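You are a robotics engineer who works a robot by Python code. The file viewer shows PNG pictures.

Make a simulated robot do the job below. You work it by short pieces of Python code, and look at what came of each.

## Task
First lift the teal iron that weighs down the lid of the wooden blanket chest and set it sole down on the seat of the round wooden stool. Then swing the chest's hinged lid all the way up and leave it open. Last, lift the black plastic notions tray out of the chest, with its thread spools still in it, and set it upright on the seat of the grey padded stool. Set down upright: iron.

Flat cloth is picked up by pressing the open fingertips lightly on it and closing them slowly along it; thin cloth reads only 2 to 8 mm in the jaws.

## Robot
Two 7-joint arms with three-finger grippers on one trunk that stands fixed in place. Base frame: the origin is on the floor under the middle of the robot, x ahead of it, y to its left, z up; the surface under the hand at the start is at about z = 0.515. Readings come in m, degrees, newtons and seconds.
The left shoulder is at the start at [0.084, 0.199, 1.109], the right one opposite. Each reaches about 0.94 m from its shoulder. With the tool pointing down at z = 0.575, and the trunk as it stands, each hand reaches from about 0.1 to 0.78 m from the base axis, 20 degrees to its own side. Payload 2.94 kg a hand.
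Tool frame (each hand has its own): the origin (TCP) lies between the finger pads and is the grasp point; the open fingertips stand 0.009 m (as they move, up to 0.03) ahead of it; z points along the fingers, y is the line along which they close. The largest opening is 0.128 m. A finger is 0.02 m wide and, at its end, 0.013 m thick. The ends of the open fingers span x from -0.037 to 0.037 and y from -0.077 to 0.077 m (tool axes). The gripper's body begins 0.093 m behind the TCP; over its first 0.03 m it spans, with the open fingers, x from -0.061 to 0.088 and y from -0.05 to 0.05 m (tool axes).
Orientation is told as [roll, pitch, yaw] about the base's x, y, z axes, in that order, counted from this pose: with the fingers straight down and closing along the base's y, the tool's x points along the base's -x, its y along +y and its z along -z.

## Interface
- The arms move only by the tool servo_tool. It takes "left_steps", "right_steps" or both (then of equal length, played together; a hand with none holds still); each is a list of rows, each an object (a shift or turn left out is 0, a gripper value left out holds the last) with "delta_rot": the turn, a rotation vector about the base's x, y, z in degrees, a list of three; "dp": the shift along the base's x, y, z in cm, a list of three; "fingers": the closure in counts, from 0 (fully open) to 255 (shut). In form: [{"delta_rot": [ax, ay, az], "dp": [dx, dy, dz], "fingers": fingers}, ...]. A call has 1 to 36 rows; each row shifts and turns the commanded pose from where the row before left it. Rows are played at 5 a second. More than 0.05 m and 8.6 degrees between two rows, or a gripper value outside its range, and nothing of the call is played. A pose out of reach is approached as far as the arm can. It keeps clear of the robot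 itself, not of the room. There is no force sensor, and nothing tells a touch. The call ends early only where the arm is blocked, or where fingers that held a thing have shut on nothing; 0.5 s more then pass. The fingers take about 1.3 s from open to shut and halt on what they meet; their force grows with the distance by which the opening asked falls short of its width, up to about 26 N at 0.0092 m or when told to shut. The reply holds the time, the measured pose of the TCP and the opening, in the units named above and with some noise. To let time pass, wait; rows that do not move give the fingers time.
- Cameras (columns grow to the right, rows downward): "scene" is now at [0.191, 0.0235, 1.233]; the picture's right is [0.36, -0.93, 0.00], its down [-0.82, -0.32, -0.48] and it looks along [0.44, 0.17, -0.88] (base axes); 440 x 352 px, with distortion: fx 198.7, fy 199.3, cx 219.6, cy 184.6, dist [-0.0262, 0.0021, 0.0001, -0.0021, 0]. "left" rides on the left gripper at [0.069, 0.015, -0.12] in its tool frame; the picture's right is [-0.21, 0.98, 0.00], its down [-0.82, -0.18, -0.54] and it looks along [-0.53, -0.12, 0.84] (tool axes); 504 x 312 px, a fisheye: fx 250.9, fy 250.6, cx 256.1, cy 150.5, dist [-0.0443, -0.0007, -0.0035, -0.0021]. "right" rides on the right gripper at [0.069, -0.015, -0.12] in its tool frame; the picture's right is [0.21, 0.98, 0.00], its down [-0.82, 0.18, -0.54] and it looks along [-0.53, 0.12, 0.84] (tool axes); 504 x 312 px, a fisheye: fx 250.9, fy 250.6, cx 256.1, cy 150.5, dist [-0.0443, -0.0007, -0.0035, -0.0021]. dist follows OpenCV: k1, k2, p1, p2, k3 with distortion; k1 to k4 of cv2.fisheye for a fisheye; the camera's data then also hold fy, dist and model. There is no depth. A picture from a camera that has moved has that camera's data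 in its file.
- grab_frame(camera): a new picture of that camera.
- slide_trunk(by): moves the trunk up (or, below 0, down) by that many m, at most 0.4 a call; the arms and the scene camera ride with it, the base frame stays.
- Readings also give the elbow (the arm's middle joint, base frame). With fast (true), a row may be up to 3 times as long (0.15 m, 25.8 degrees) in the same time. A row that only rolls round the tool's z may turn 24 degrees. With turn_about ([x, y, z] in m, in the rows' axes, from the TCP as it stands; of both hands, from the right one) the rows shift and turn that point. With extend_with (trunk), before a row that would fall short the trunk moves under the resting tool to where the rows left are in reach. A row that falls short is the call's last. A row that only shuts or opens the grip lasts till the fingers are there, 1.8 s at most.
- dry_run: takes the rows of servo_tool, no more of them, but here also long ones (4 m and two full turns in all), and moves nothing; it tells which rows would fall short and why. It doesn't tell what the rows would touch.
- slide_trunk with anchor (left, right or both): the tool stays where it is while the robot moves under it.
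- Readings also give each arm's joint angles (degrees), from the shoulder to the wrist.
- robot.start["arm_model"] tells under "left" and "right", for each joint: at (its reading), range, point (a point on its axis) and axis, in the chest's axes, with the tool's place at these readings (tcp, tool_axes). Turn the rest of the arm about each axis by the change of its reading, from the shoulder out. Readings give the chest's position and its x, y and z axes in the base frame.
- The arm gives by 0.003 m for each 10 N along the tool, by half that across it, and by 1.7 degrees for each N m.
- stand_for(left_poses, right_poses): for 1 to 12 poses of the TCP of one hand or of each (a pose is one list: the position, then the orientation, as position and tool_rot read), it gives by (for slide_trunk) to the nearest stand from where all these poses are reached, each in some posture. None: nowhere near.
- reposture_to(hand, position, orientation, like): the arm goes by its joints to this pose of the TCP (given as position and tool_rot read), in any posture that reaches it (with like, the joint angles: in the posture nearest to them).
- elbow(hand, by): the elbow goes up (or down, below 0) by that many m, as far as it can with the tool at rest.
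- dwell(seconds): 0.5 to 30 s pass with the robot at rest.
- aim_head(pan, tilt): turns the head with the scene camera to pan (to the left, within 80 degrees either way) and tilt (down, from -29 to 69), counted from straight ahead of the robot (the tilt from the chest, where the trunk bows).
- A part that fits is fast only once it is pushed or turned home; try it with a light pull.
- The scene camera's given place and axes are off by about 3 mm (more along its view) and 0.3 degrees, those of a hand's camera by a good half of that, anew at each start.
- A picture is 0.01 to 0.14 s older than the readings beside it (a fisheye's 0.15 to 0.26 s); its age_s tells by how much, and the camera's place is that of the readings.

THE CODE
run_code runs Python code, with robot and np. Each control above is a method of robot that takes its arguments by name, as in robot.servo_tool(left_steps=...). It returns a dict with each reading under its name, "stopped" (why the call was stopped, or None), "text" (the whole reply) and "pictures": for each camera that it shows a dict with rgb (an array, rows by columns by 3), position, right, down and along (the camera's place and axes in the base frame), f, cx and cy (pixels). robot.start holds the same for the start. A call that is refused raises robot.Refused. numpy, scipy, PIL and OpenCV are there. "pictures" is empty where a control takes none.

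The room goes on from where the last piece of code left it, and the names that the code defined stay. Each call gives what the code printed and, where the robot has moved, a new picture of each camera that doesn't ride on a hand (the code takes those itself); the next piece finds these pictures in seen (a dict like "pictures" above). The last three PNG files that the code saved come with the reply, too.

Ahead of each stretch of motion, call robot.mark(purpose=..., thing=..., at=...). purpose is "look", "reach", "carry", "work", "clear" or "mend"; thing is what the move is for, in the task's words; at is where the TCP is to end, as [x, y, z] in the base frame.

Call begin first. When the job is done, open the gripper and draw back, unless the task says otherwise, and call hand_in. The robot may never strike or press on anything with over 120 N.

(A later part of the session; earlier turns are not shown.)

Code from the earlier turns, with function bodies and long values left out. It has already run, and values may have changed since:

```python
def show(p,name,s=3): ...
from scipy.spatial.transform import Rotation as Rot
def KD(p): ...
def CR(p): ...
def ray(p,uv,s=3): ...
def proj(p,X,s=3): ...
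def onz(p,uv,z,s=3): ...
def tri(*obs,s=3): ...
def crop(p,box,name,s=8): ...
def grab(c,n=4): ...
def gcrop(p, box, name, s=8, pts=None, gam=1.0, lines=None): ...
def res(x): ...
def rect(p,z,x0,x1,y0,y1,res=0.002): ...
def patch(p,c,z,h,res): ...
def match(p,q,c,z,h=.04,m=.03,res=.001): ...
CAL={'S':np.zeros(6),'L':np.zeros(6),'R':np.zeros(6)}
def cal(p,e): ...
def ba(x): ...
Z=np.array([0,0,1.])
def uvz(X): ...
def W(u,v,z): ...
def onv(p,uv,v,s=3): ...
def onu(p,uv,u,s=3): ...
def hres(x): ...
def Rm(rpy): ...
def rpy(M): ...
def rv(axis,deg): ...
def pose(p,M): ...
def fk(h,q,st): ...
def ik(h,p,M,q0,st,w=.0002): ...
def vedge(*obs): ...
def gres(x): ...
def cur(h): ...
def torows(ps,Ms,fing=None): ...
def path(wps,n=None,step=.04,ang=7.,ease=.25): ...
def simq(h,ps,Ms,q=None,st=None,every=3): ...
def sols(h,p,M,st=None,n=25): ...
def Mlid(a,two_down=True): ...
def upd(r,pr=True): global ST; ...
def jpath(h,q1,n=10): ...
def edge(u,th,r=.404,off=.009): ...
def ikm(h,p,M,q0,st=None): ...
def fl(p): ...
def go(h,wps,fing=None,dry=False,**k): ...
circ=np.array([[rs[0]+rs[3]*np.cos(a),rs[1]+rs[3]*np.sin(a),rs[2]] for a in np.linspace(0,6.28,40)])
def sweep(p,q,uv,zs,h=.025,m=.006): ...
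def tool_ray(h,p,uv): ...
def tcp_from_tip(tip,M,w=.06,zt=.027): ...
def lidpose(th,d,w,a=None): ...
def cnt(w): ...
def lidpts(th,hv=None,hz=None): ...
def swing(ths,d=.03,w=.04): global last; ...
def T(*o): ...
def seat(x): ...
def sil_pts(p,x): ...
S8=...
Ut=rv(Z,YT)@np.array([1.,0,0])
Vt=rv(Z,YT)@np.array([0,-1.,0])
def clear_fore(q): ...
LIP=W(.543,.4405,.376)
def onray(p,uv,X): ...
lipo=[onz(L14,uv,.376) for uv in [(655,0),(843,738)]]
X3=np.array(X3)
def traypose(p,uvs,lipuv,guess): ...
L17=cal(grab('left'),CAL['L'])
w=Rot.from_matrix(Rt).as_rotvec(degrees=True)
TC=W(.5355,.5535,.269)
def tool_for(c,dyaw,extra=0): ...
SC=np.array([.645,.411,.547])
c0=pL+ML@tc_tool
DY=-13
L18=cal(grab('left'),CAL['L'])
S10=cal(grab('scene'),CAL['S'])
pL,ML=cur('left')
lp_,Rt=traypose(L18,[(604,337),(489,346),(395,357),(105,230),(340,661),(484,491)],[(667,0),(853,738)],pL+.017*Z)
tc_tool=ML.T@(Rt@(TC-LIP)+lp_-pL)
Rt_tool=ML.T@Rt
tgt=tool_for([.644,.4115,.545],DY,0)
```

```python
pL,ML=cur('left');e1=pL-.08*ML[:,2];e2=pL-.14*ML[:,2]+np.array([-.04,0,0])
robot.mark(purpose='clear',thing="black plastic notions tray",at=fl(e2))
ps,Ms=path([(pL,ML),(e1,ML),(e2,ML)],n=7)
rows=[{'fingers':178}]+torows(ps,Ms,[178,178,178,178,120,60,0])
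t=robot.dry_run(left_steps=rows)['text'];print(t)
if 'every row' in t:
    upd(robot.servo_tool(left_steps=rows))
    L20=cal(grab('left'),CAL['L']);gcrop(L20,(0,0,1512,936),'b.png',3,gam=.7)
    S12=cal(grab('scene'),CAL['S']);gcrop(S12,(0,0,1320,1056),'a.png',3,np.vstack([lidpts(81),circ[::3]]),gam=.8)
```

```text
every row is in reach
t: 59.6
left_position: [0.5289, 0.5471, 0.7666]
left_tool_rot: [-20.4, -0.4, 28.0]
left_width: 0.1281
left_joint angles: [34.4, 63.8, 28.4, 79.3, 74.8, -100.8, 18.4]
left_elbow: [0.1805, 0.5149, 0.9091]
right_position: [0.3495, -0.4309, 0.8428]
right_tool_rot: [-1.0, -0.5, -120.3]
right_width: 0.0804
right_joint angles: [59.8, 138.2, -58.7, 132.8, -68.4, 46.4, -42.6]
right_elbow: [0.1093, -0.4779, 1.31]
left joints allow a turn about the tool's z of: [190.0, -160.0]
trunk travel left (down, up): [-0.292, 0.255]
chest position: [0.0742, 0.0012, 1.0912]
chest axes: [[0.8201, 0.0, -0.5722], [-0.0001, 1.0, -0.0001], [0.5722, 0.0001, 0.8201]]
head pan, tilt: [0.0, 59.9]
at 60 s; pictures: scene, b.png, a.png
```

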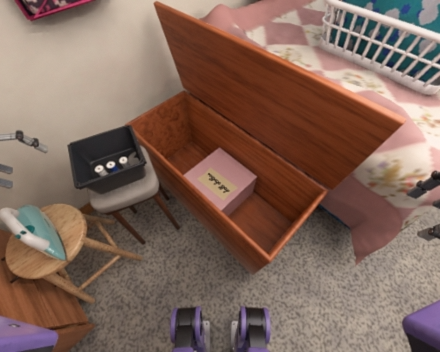

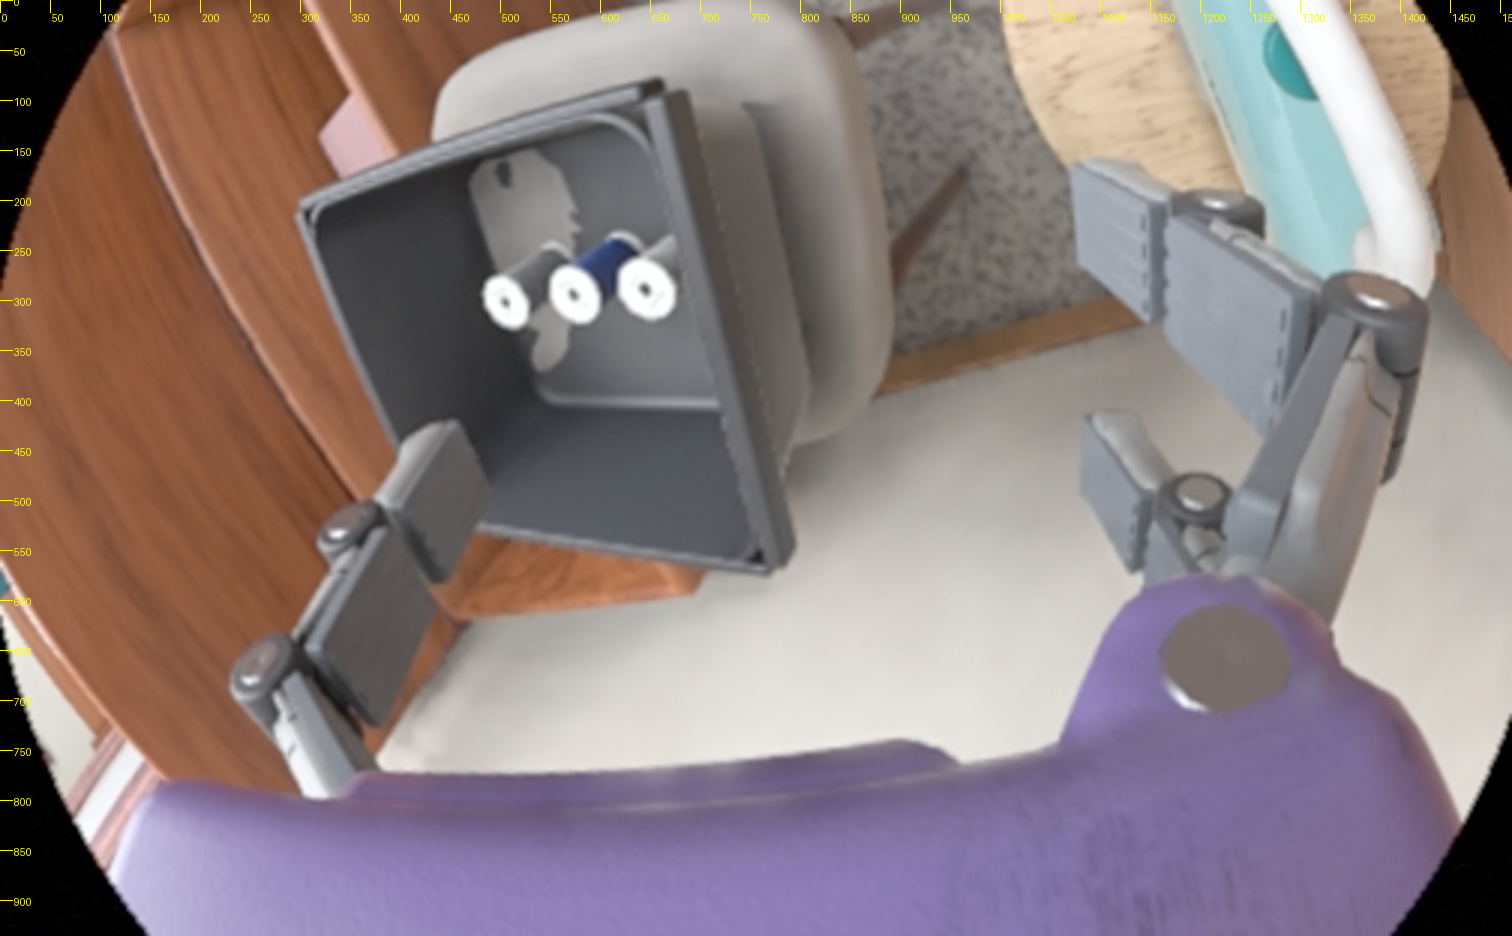

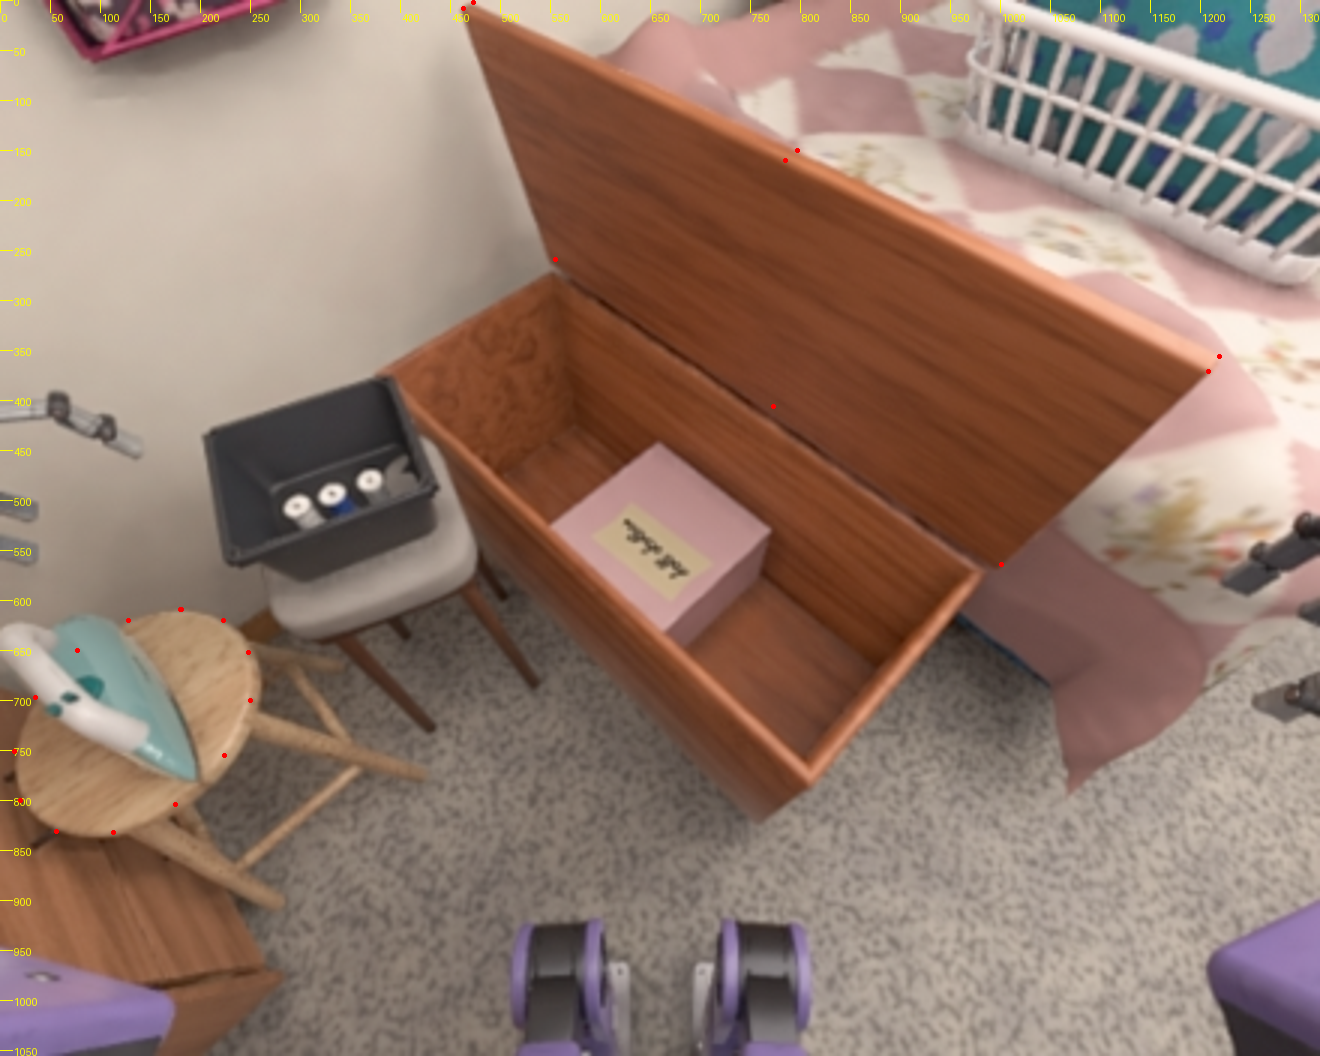

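```python
cs=[tri((L20,a),(S12,b)) for a,b in [((686,73),(228,568)),((293,204),(441,489)),((797,574),(202,435))]]
print(cs);C=np.array([c[0] for c in cs]);n=np.cross(C[1]-C[0],C[2]-C[0]);n/=np.linalg.norm(n);print('tilt',np.degrees(np.arccos(abs(n[2]))),'centre',(C[1]+C[2])/2)
print([tri((L20,a),(S12,b)) for a,b in [((646,289),(298,506)),((574,294),(332,494)),((505,302),(370,481))]])
```

```text
[(array([0.5067, 0.4689, 0.6466]), [0.0005, 0.0005]), (array([0.6138, 0.2564, 0.6488]), [0.0026, 0.0026]), (array([0.6902, 0.565 , 0.6558]), [0.0026, 0.0026])]
tilt 2.6341515584254567 centre [0.652  0.4107 0.6523]
[(array([0.6213, 0.4515, 0.6011]), [0.0014, 0.0014]), (array([0.6395, 0.414 , 0.601 ]), [0.0013, 0.0013]), (array([0.6611, 0.3718, 0.5999]), [0.0018, 0.0018])]
at 60 s; pictures: none, as the robot has not moved
```

Request:
hand_in()

```text
Handed in.
```

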